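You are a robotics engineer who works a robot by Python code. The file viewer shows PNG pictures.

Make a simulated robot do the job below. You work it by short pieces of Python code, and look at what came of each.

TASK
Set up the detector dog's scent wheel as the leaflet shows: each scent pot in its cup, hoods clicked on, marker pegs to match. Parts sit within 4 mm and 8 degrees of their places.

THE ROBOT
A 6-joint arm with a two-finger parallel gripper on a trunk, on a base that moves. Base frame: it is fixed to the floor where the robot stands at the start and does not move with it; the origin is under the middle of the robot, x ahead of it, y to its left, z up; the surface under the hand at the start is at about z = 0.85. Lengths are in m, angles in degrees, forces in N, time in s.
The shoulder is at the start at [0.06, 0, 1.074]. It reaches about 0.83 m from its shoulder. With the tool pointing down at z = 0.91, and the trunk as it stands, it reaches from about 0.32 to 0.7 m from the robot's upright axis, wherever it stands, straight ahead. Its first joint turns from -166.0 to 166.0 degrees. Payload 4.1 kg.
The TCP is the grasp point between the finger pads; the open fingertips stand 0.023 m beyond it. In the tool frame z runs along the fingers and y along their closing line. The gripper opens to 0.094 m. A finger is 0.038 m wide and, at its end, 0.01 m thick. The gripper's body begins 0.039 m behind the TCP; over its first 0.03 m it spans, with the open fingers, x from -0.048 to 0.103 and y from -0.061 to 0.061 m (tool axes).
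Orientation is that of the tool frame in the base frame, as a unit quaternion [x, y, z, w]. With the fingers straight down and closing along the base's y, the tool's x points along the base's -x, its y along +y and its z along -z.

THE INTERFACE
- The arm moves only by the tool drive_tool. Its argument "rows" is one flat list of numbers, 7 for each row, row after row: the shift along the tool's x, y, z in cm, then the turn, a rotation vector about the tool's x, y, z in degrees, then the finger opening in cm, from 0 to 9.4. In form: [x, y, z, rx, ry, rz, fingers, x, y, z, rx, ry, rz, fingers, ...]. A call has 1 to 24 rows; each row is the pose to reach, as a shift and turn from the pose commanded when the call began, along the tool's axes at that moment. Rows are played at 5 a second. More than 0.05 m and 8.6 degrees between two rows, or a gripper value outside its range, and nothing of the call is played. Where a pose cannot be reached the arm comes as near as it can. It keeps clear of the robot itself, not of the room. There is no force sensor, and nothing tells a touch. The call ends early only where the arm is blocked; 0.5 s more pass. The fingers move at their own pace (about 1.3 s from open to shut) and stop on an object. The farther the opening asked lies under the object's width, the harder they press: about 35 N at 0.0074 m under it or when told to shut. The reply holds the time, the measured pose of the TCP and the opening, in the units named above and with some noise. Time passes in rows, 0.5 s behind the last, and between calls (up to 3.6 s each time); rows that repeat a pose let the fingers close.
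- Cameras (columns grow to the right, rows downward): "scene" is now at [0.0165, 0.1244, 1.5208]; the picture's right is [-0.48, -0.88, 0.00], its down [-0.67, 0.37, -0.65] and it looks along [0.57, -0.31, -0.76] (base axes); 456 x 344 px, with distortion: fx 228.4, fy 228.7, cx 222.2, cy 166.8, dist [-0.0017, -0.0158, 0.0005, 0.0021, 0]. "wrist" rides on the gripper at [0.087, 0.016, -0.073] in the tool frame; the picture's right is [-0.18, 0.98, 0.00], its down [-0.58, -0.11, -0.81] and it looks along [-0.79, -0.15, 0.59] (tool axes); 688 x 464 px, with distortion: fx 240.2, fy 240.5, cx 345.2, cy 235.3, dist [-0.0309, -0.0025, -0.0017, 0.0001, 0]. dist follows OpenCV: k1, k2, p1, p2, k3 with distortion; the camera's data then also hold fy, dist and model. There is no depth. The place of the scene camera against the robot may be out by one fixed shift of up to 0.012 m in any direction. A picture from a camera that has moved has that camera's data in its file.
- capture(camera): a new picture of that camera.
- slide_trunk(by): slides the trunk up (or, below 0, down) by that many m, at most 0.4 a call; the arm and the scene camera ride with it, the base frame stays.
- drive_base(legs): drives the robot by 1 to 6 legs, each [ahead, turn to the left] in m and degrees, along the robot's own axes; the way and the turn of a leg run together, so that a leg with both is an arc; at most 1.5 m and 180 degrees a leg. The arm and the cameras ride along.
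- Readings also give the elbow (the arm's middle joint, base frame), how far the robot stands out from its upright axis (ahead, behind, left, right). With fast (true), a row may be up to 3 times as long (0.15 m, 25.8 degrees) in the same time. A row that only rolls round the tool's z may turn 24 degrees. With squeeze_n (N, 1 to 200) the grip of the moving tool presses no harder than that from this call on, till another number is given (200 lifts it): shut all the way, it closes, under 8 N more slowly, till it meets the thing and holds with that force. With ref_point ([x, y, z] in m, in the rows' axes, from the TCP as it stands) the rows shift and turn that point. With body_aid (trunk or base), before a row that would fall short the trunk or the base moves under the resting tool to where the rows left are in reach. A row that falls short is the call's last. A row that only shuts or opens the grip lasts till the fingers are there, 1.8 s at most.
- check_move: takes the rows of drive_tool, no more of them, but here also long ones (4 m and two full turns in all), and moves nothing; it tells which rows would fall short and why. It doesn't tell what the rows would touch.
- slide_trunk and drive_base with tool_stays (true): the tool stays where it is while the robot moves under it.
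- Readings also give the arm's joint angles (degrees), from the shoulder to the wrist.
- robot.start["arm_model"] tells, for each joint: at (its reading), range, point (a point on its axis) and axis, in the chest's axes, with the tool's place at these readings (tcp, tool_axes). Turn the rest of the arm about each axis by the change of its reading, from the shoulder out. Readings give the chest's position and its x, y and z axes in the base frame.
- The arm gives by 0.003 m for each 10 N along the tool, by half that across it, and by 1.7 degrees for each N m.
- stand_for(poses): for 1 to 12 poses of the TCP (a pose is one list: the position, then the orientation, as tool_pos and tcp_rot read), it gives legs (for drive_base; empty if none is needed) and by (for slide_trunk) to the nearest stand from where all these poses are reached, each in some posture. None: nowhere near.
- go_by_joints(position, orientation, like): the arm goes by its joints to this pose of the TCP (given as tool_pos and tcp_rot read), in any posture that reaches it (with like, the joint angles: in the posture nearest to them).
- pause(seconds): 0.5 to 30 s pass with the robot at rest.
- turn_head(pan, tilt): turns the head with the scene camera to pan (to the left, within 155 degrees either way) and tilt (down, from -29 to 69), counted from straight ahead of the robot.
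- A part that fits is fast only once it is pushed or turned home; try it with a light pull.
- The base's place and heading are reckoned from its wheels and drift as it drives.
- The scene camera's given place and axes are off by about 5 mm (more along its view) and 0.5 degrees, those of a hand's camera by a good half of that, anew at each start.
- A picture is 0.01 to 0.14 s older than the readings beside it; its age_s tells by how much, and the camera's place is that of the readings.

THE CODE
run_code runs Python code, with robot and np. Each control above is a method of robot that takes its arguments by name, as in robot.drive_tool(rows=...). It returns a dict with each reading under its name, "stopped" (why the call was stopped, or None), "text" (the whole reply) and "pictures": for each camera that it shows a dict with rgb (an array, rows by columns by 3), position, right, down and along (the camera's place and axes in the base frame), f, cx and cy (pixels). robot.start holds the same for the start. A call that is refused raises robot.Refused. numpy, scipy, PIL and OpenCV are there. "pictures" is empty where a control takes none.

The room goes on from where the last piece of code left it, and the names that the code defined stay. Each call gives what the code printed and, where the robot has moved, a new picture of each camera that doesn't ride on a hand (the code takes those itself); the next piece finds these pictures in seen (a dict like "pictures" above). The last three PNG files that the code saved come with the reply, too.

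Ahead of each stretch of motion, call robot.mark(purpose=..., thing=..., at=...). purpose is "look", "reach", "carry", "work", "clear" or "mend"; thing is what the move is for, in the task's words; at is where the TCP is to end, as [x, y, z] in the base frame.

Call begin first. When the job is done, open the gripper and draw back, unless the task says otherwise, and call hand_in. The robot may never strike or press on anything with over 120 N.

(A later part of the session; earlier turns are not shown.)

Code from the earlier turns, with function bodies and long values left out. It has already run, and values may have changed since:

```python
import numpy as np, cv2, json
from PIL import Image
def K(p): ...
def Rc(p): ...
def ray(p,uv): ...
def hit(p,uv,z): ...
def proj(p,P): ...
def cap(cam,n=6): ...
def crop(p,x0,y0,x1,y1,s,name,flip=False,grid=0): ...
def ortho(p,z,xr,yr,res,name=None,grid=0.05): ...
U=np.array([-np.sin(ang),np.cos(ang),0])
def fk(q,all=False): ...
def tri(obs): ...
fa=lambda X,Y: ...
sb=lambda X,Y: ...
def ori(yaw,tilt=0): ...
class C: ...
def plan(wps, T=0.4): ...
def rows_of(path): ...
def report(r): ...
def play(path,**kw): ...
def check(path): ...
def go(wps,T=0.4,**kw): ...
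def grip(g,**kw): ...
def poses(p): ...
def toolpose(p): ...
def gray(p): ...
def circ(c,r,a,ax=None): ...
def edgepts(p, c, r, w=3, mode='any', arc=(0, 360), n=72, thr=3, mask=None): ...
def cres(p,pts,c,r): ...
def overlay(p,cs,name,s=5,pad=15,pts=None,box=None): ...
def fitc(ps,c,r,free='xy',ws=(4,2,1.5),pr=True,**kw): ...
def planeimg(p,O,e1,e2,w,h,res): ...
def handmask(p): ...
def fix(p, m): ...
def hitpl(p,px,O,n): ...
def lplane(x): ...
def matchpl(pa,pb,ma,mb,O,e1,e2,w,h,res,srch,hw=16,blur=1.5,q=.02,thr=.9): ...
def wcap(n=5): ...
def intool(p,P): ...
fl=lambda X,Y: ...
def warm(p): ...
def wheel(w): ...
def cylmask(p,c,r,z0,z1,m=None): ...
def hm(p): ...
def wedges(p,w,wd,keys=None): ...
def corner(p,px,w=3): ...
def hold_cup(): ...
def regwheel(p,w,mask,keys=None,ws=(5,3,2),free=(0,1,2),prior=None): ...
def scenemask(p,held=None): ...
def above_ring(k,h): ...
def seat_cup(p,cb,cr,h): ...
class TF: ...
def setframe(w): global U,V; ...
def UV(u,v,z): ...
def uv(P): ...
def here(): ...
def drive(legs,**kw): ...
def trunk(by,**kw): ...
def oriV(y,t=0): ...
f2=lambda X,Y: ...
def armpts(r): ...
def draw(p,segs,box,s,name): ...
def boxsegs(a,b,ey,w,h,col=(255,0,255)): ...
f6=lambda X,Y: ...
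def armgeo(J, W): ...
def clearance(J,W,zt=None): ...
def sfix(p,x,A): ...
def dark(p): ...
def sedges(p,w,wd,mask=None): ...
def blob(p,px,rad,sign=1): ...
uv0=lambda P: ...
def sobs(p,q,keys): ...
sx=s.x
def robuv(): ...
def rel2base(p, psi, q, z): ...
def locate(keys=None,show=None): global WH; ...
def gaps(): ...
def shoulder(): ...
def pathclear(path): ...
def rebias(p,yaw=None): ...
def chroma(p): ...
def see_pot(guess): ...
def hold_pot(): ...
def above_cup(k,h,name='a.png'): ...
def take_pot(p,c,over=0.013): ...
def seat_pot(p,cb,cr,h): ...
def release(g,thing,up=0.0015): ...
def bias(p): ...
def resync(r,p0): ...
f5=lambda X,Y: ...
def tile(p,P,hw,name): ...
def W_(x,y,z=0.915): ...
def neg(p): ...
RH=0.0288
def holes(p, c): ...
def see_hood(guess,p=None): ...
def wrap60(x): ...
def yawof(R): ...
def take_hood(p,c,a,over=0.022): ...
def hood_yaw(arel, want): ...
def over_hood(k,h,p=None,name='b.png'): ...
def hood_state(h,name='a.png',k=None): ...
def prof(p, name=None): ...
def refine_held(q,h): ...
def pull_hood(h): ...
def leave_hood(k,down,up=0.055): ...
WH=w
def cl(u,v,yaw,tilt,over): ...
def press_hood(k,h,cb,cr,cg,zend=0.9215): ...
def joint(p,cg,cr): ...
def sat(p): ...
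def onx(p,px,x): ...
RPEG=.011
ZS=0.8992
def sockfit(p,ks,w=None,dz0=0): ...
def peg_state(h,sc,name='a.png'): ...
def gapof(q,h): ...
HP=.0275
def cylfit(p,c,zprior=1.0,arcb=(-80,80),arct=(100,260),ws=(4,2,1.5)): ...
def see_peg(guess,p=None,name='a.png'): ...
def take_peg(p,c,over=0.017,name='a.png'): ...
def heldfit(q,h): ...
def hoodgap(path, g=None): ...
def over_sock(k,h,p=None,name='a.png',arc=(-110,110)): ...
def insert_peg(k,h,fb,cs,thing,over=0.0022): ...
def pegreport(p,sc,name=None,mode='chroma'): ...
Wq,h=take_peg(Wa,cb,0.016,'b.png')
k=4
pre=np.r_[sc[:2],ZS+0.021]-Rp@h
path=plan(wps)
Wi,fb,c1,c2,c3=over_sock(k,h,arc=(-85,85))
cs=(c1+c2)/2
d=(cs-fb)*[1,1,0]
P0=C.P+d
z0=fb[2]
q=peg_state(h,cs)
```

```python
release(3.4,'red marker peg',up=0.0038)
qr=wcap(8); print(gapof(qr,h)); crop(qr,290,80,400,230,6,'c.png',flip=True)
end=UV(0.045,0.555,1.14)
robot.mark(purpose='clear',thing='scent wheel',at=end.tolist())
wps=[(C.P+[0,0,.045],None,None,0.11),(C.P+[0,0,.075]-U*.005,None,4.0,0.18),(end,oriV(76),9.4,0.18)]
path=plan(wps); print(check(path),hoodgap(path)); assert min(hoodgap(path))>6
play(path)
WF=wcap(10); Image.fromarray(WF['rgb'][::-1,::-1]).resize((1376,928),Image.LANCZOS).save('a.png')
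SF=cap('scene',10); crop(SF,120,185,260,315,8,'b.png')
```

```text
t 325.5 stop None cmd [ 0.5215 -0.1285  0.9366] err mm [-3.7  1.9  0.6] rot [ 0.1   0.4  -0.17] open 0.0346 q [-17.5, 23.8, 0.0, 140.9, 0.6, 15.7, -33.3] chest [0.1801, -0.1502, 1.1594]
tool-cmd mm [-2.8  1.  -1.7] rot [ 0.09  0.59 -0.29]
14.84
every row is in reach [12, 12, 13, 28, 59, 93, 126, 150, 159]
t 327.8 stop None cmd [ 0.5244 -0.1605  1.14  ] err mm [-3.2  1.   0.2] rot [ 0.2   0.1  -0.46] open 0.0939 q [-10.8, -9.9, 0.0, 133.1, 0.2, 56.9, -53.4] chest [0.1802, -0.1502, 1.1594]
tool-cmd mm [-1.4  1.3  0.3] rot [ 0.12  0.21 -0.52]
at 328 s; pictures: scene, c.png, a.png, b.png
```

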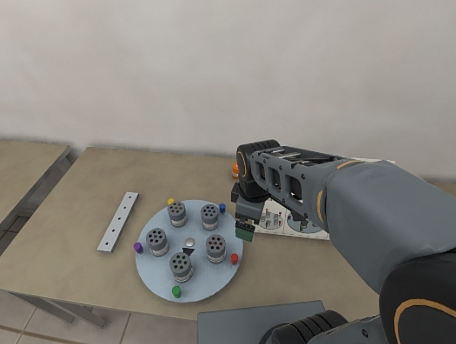

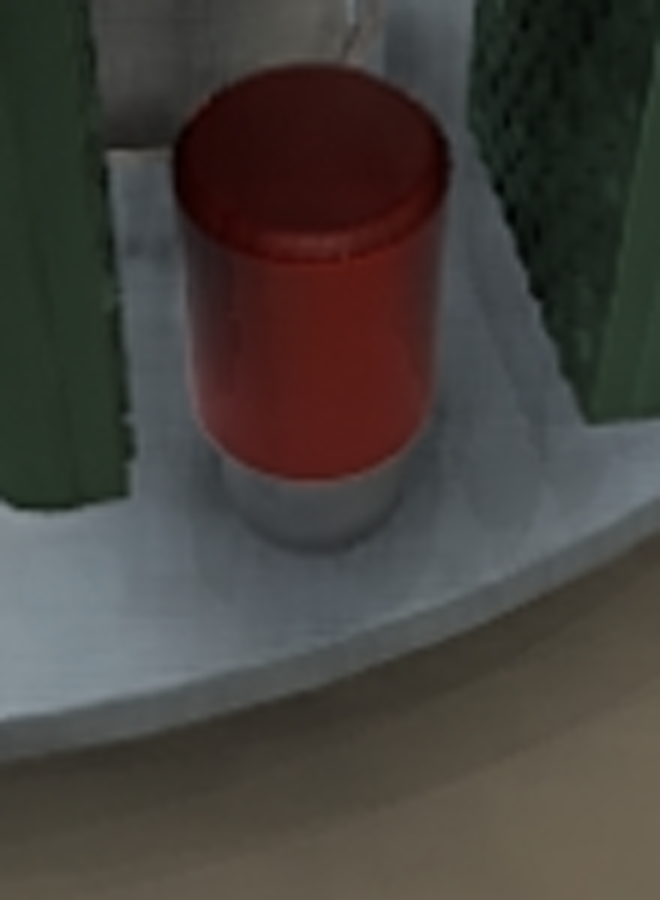

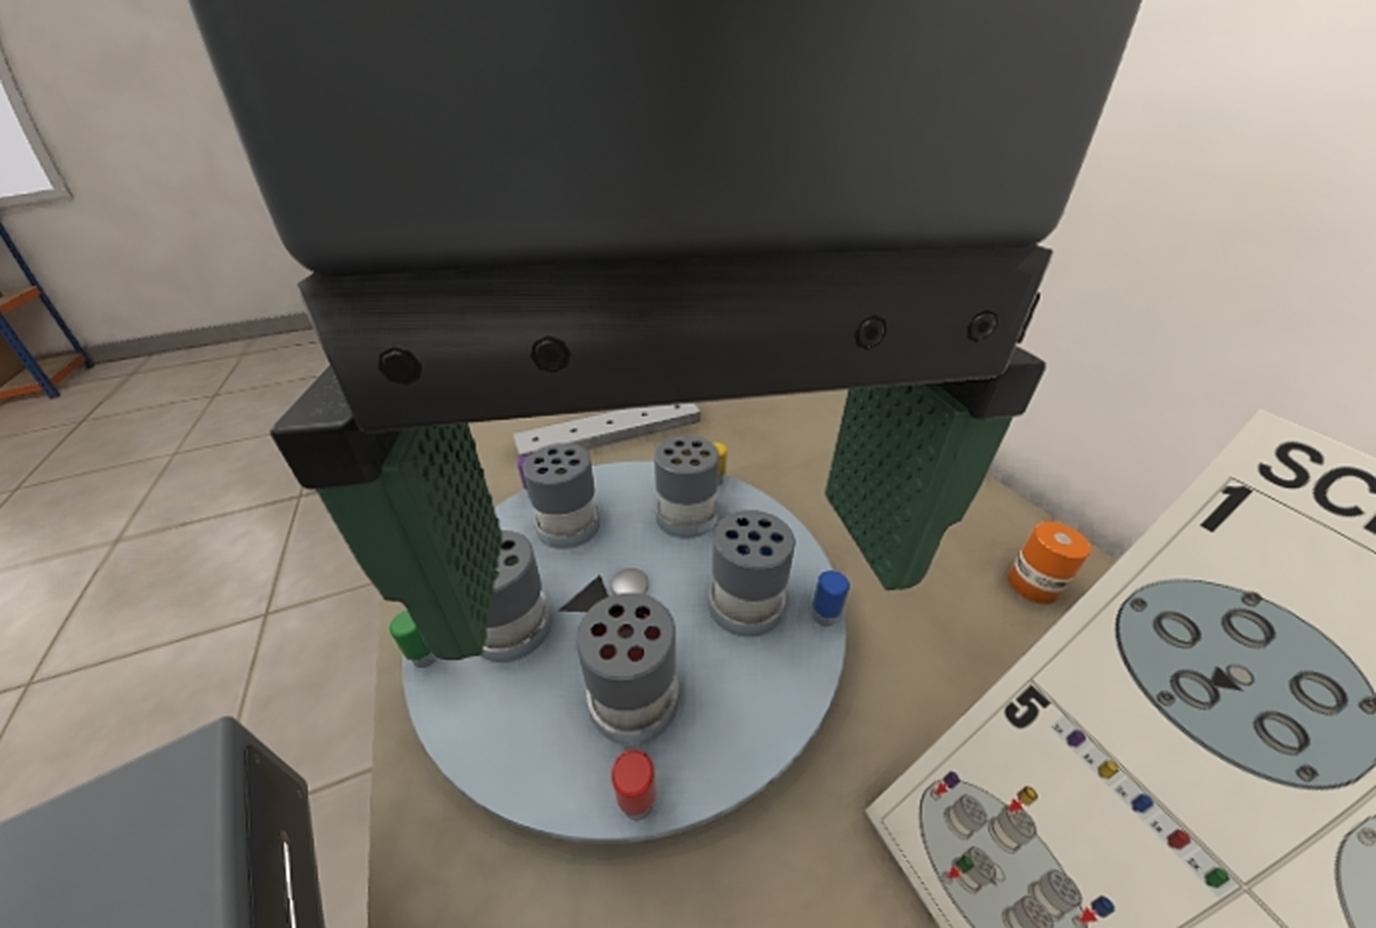

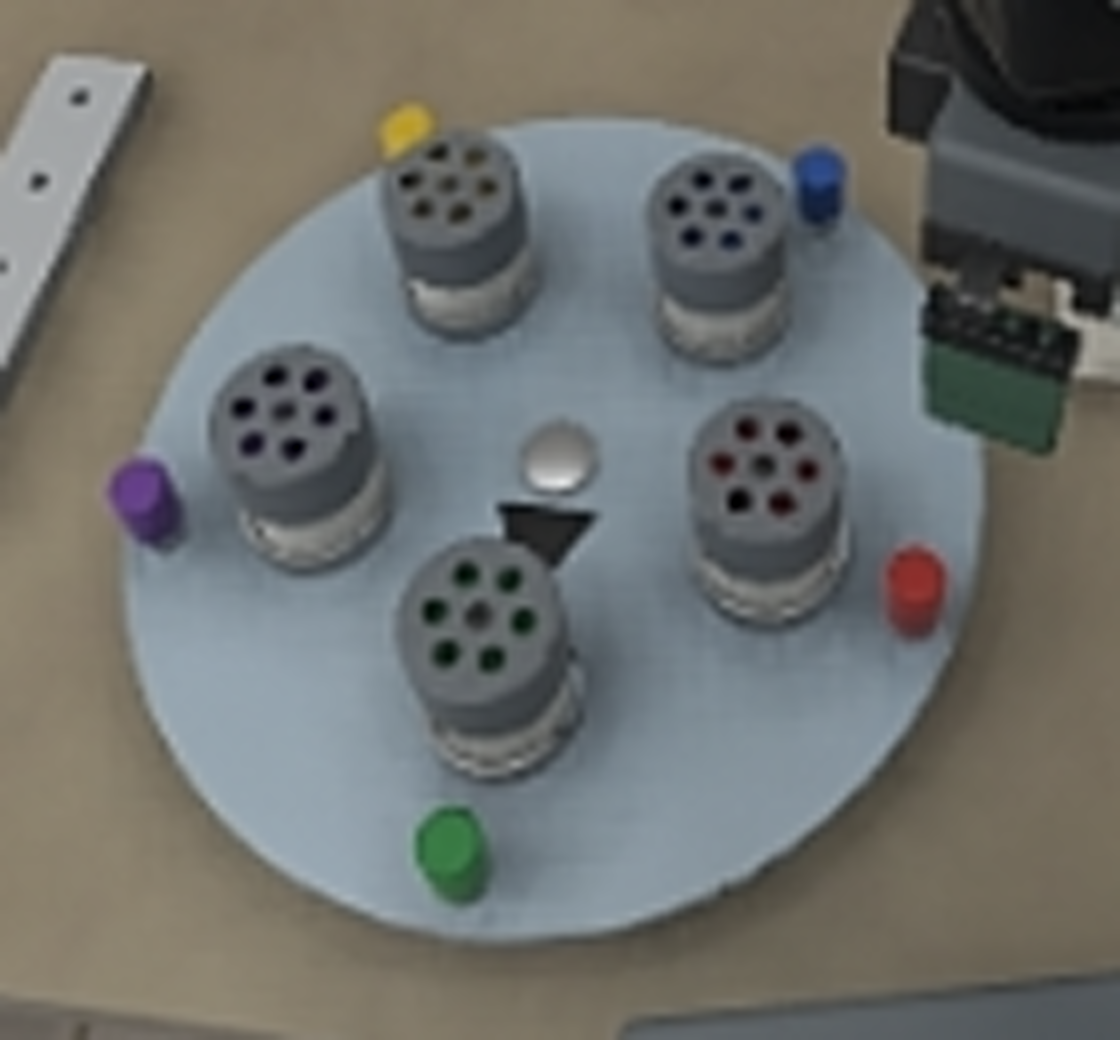

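```python
A_=np.array(C.last['chest axes']).T; Sq=sfix(SF,sx,A_)
wm=wheel(WH)
# scene: centres read off the enlarged crop
def S2P(x,y): return np.array([120+(x+.5)/8-.5,185+(y+.5)/8-.5])
hp={0:(478,614),1:(284,411),2:(448,184),3:(716,209),4:(764,465)}
pp={0:(451,842),1:(139,487),2:(406,129),3:(819,171),4:(915,573)}
D=[]
for i in range(5):
    a_=hit(Sq,S2P(*hp[i]),.9635)-wm['r%d'%i][0]; b_=hit(Sq,S2P(*pp[i]),ZS+.029)-wm['s%d'%i][0]; D.append(np.r_[a_[:2],b_[:2]]*1000)
D=np.array(D); off=(D[:,:2].mean(0)+D[:,2:].mean(0))/2; print('common',off.round(1)); print((D-np.r_[off,off]).round(1))
for i in (1,2,3,4):
    a2,cc,rr=holes(WF,np.r_[wm['r%d'%i][0][:2],.9635]); a2,cc,rr=holes(WF,cc); print(i,((cc-wm['r%d'%i][0])*1000).round(1),round(rr*1000,2))
cs_=[(wm['r%d'%i][0],.0306) for i in range(5)]+[(np.r_[wm['r%d'%i][0][:2],.962],RH) for i in range(5)]+[(wm['s%d'%i][0]+[0,0,z],RPEG) for i in range(5) for z in (0,HP)]
overlay(WF,cs_,'a.png',box=(255,40,505,260),s=5)
crop(WF,0,0,260,240,4,'b.png',flip=True)
```

```text
common [ 1.7 -0.6]
[[ 1.7 -0.5  0.4 -1.5]
 [ 0.6 -0.8 -0.7 -0.7]
 [-0.8 -0.5 -1.4  0.8]
 [ 0.3  0.3 -2.6  1. ]
 [ 0.9  0.7  1.7  1.2]]
1 [ 2.5 -3.4 64.4] 15.64
2 [ 1.1 -3.  64.4] 15.91
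3 [ 2.6 -0.8 64.4] 15.98
4 [ 3.1  0.  64.4] 15.95
at 328 s; pictures: a.png, b.png
```

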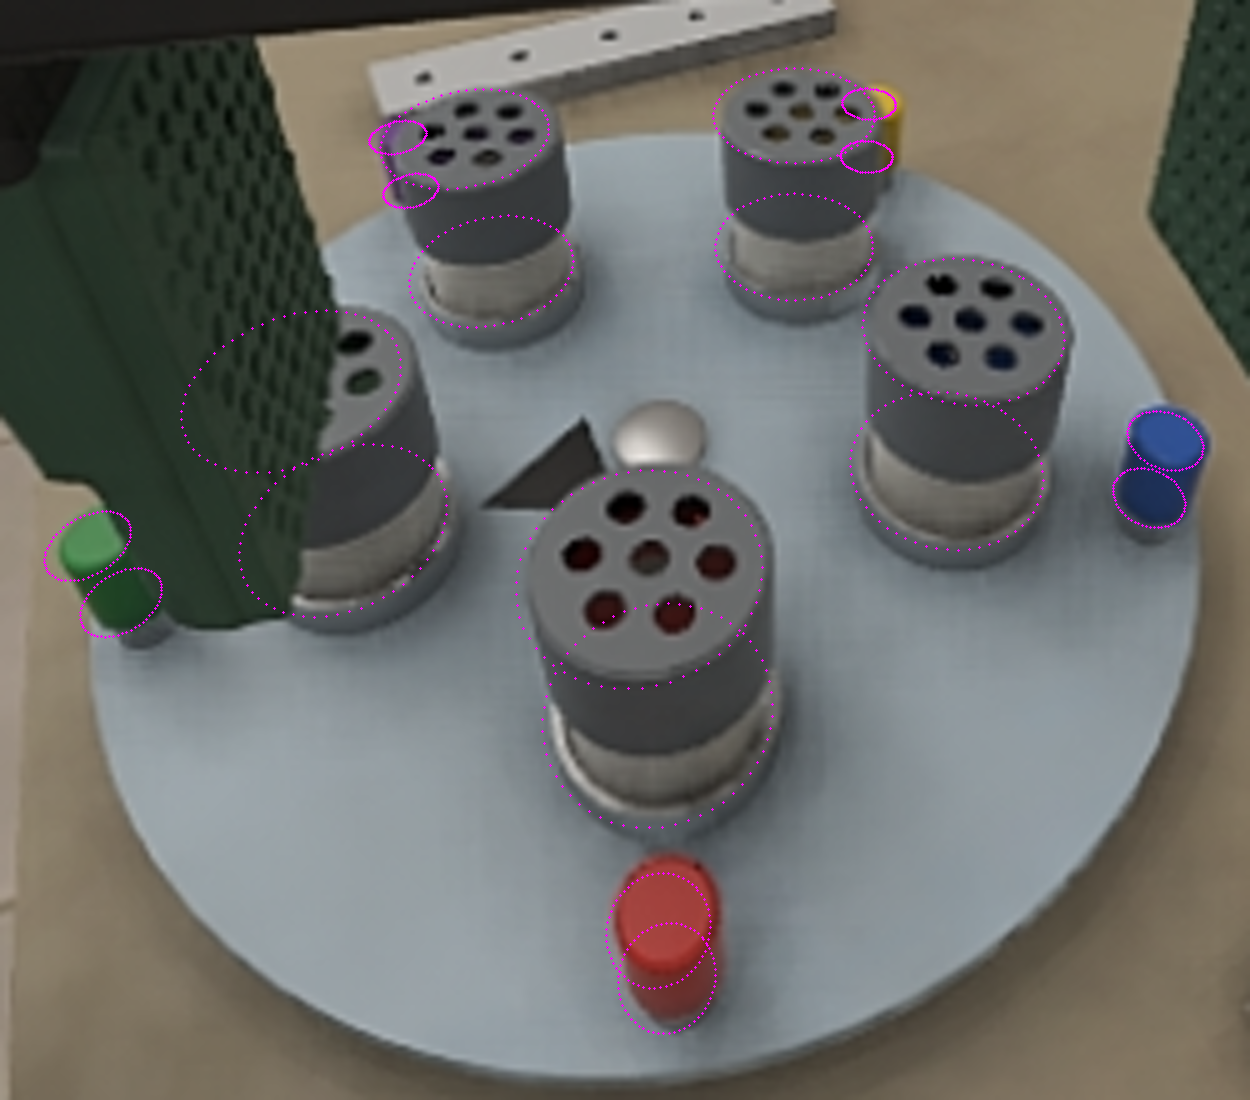

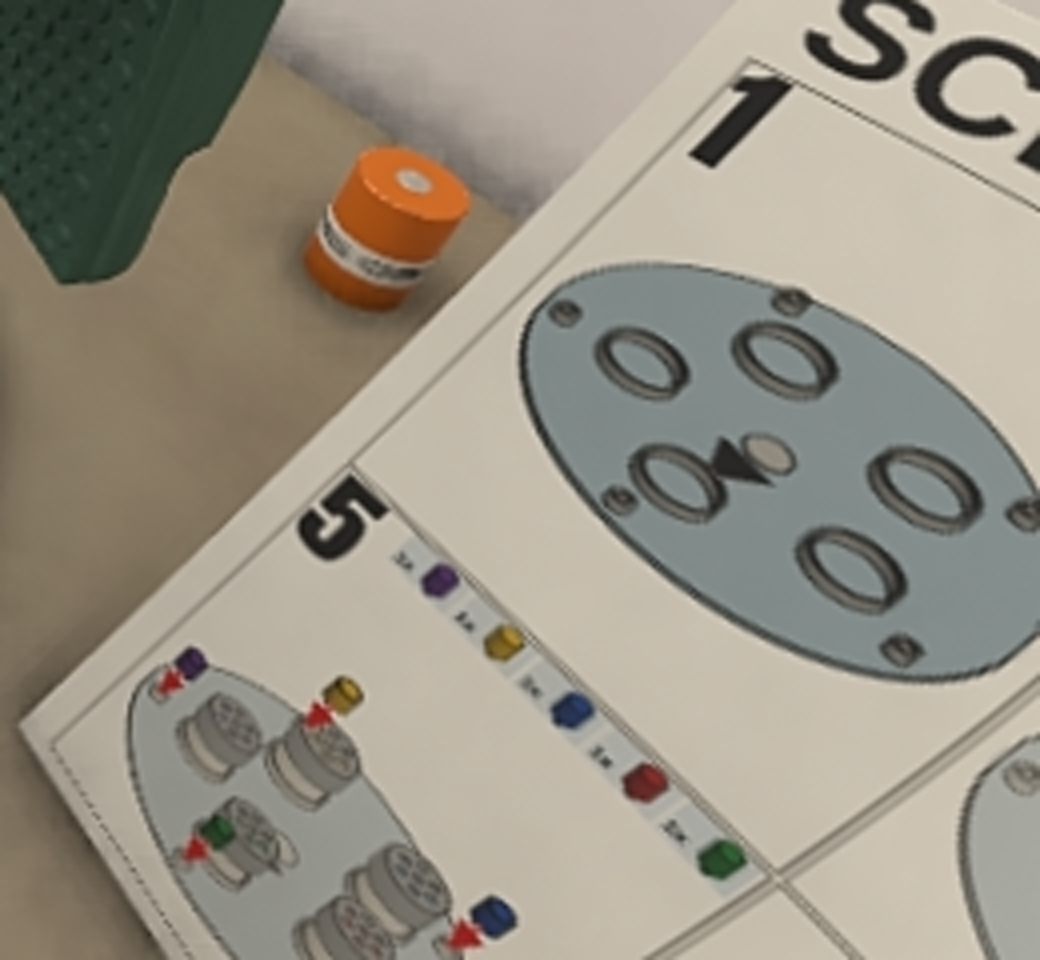

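Request:
hand_in()

```text
Handed in.
```

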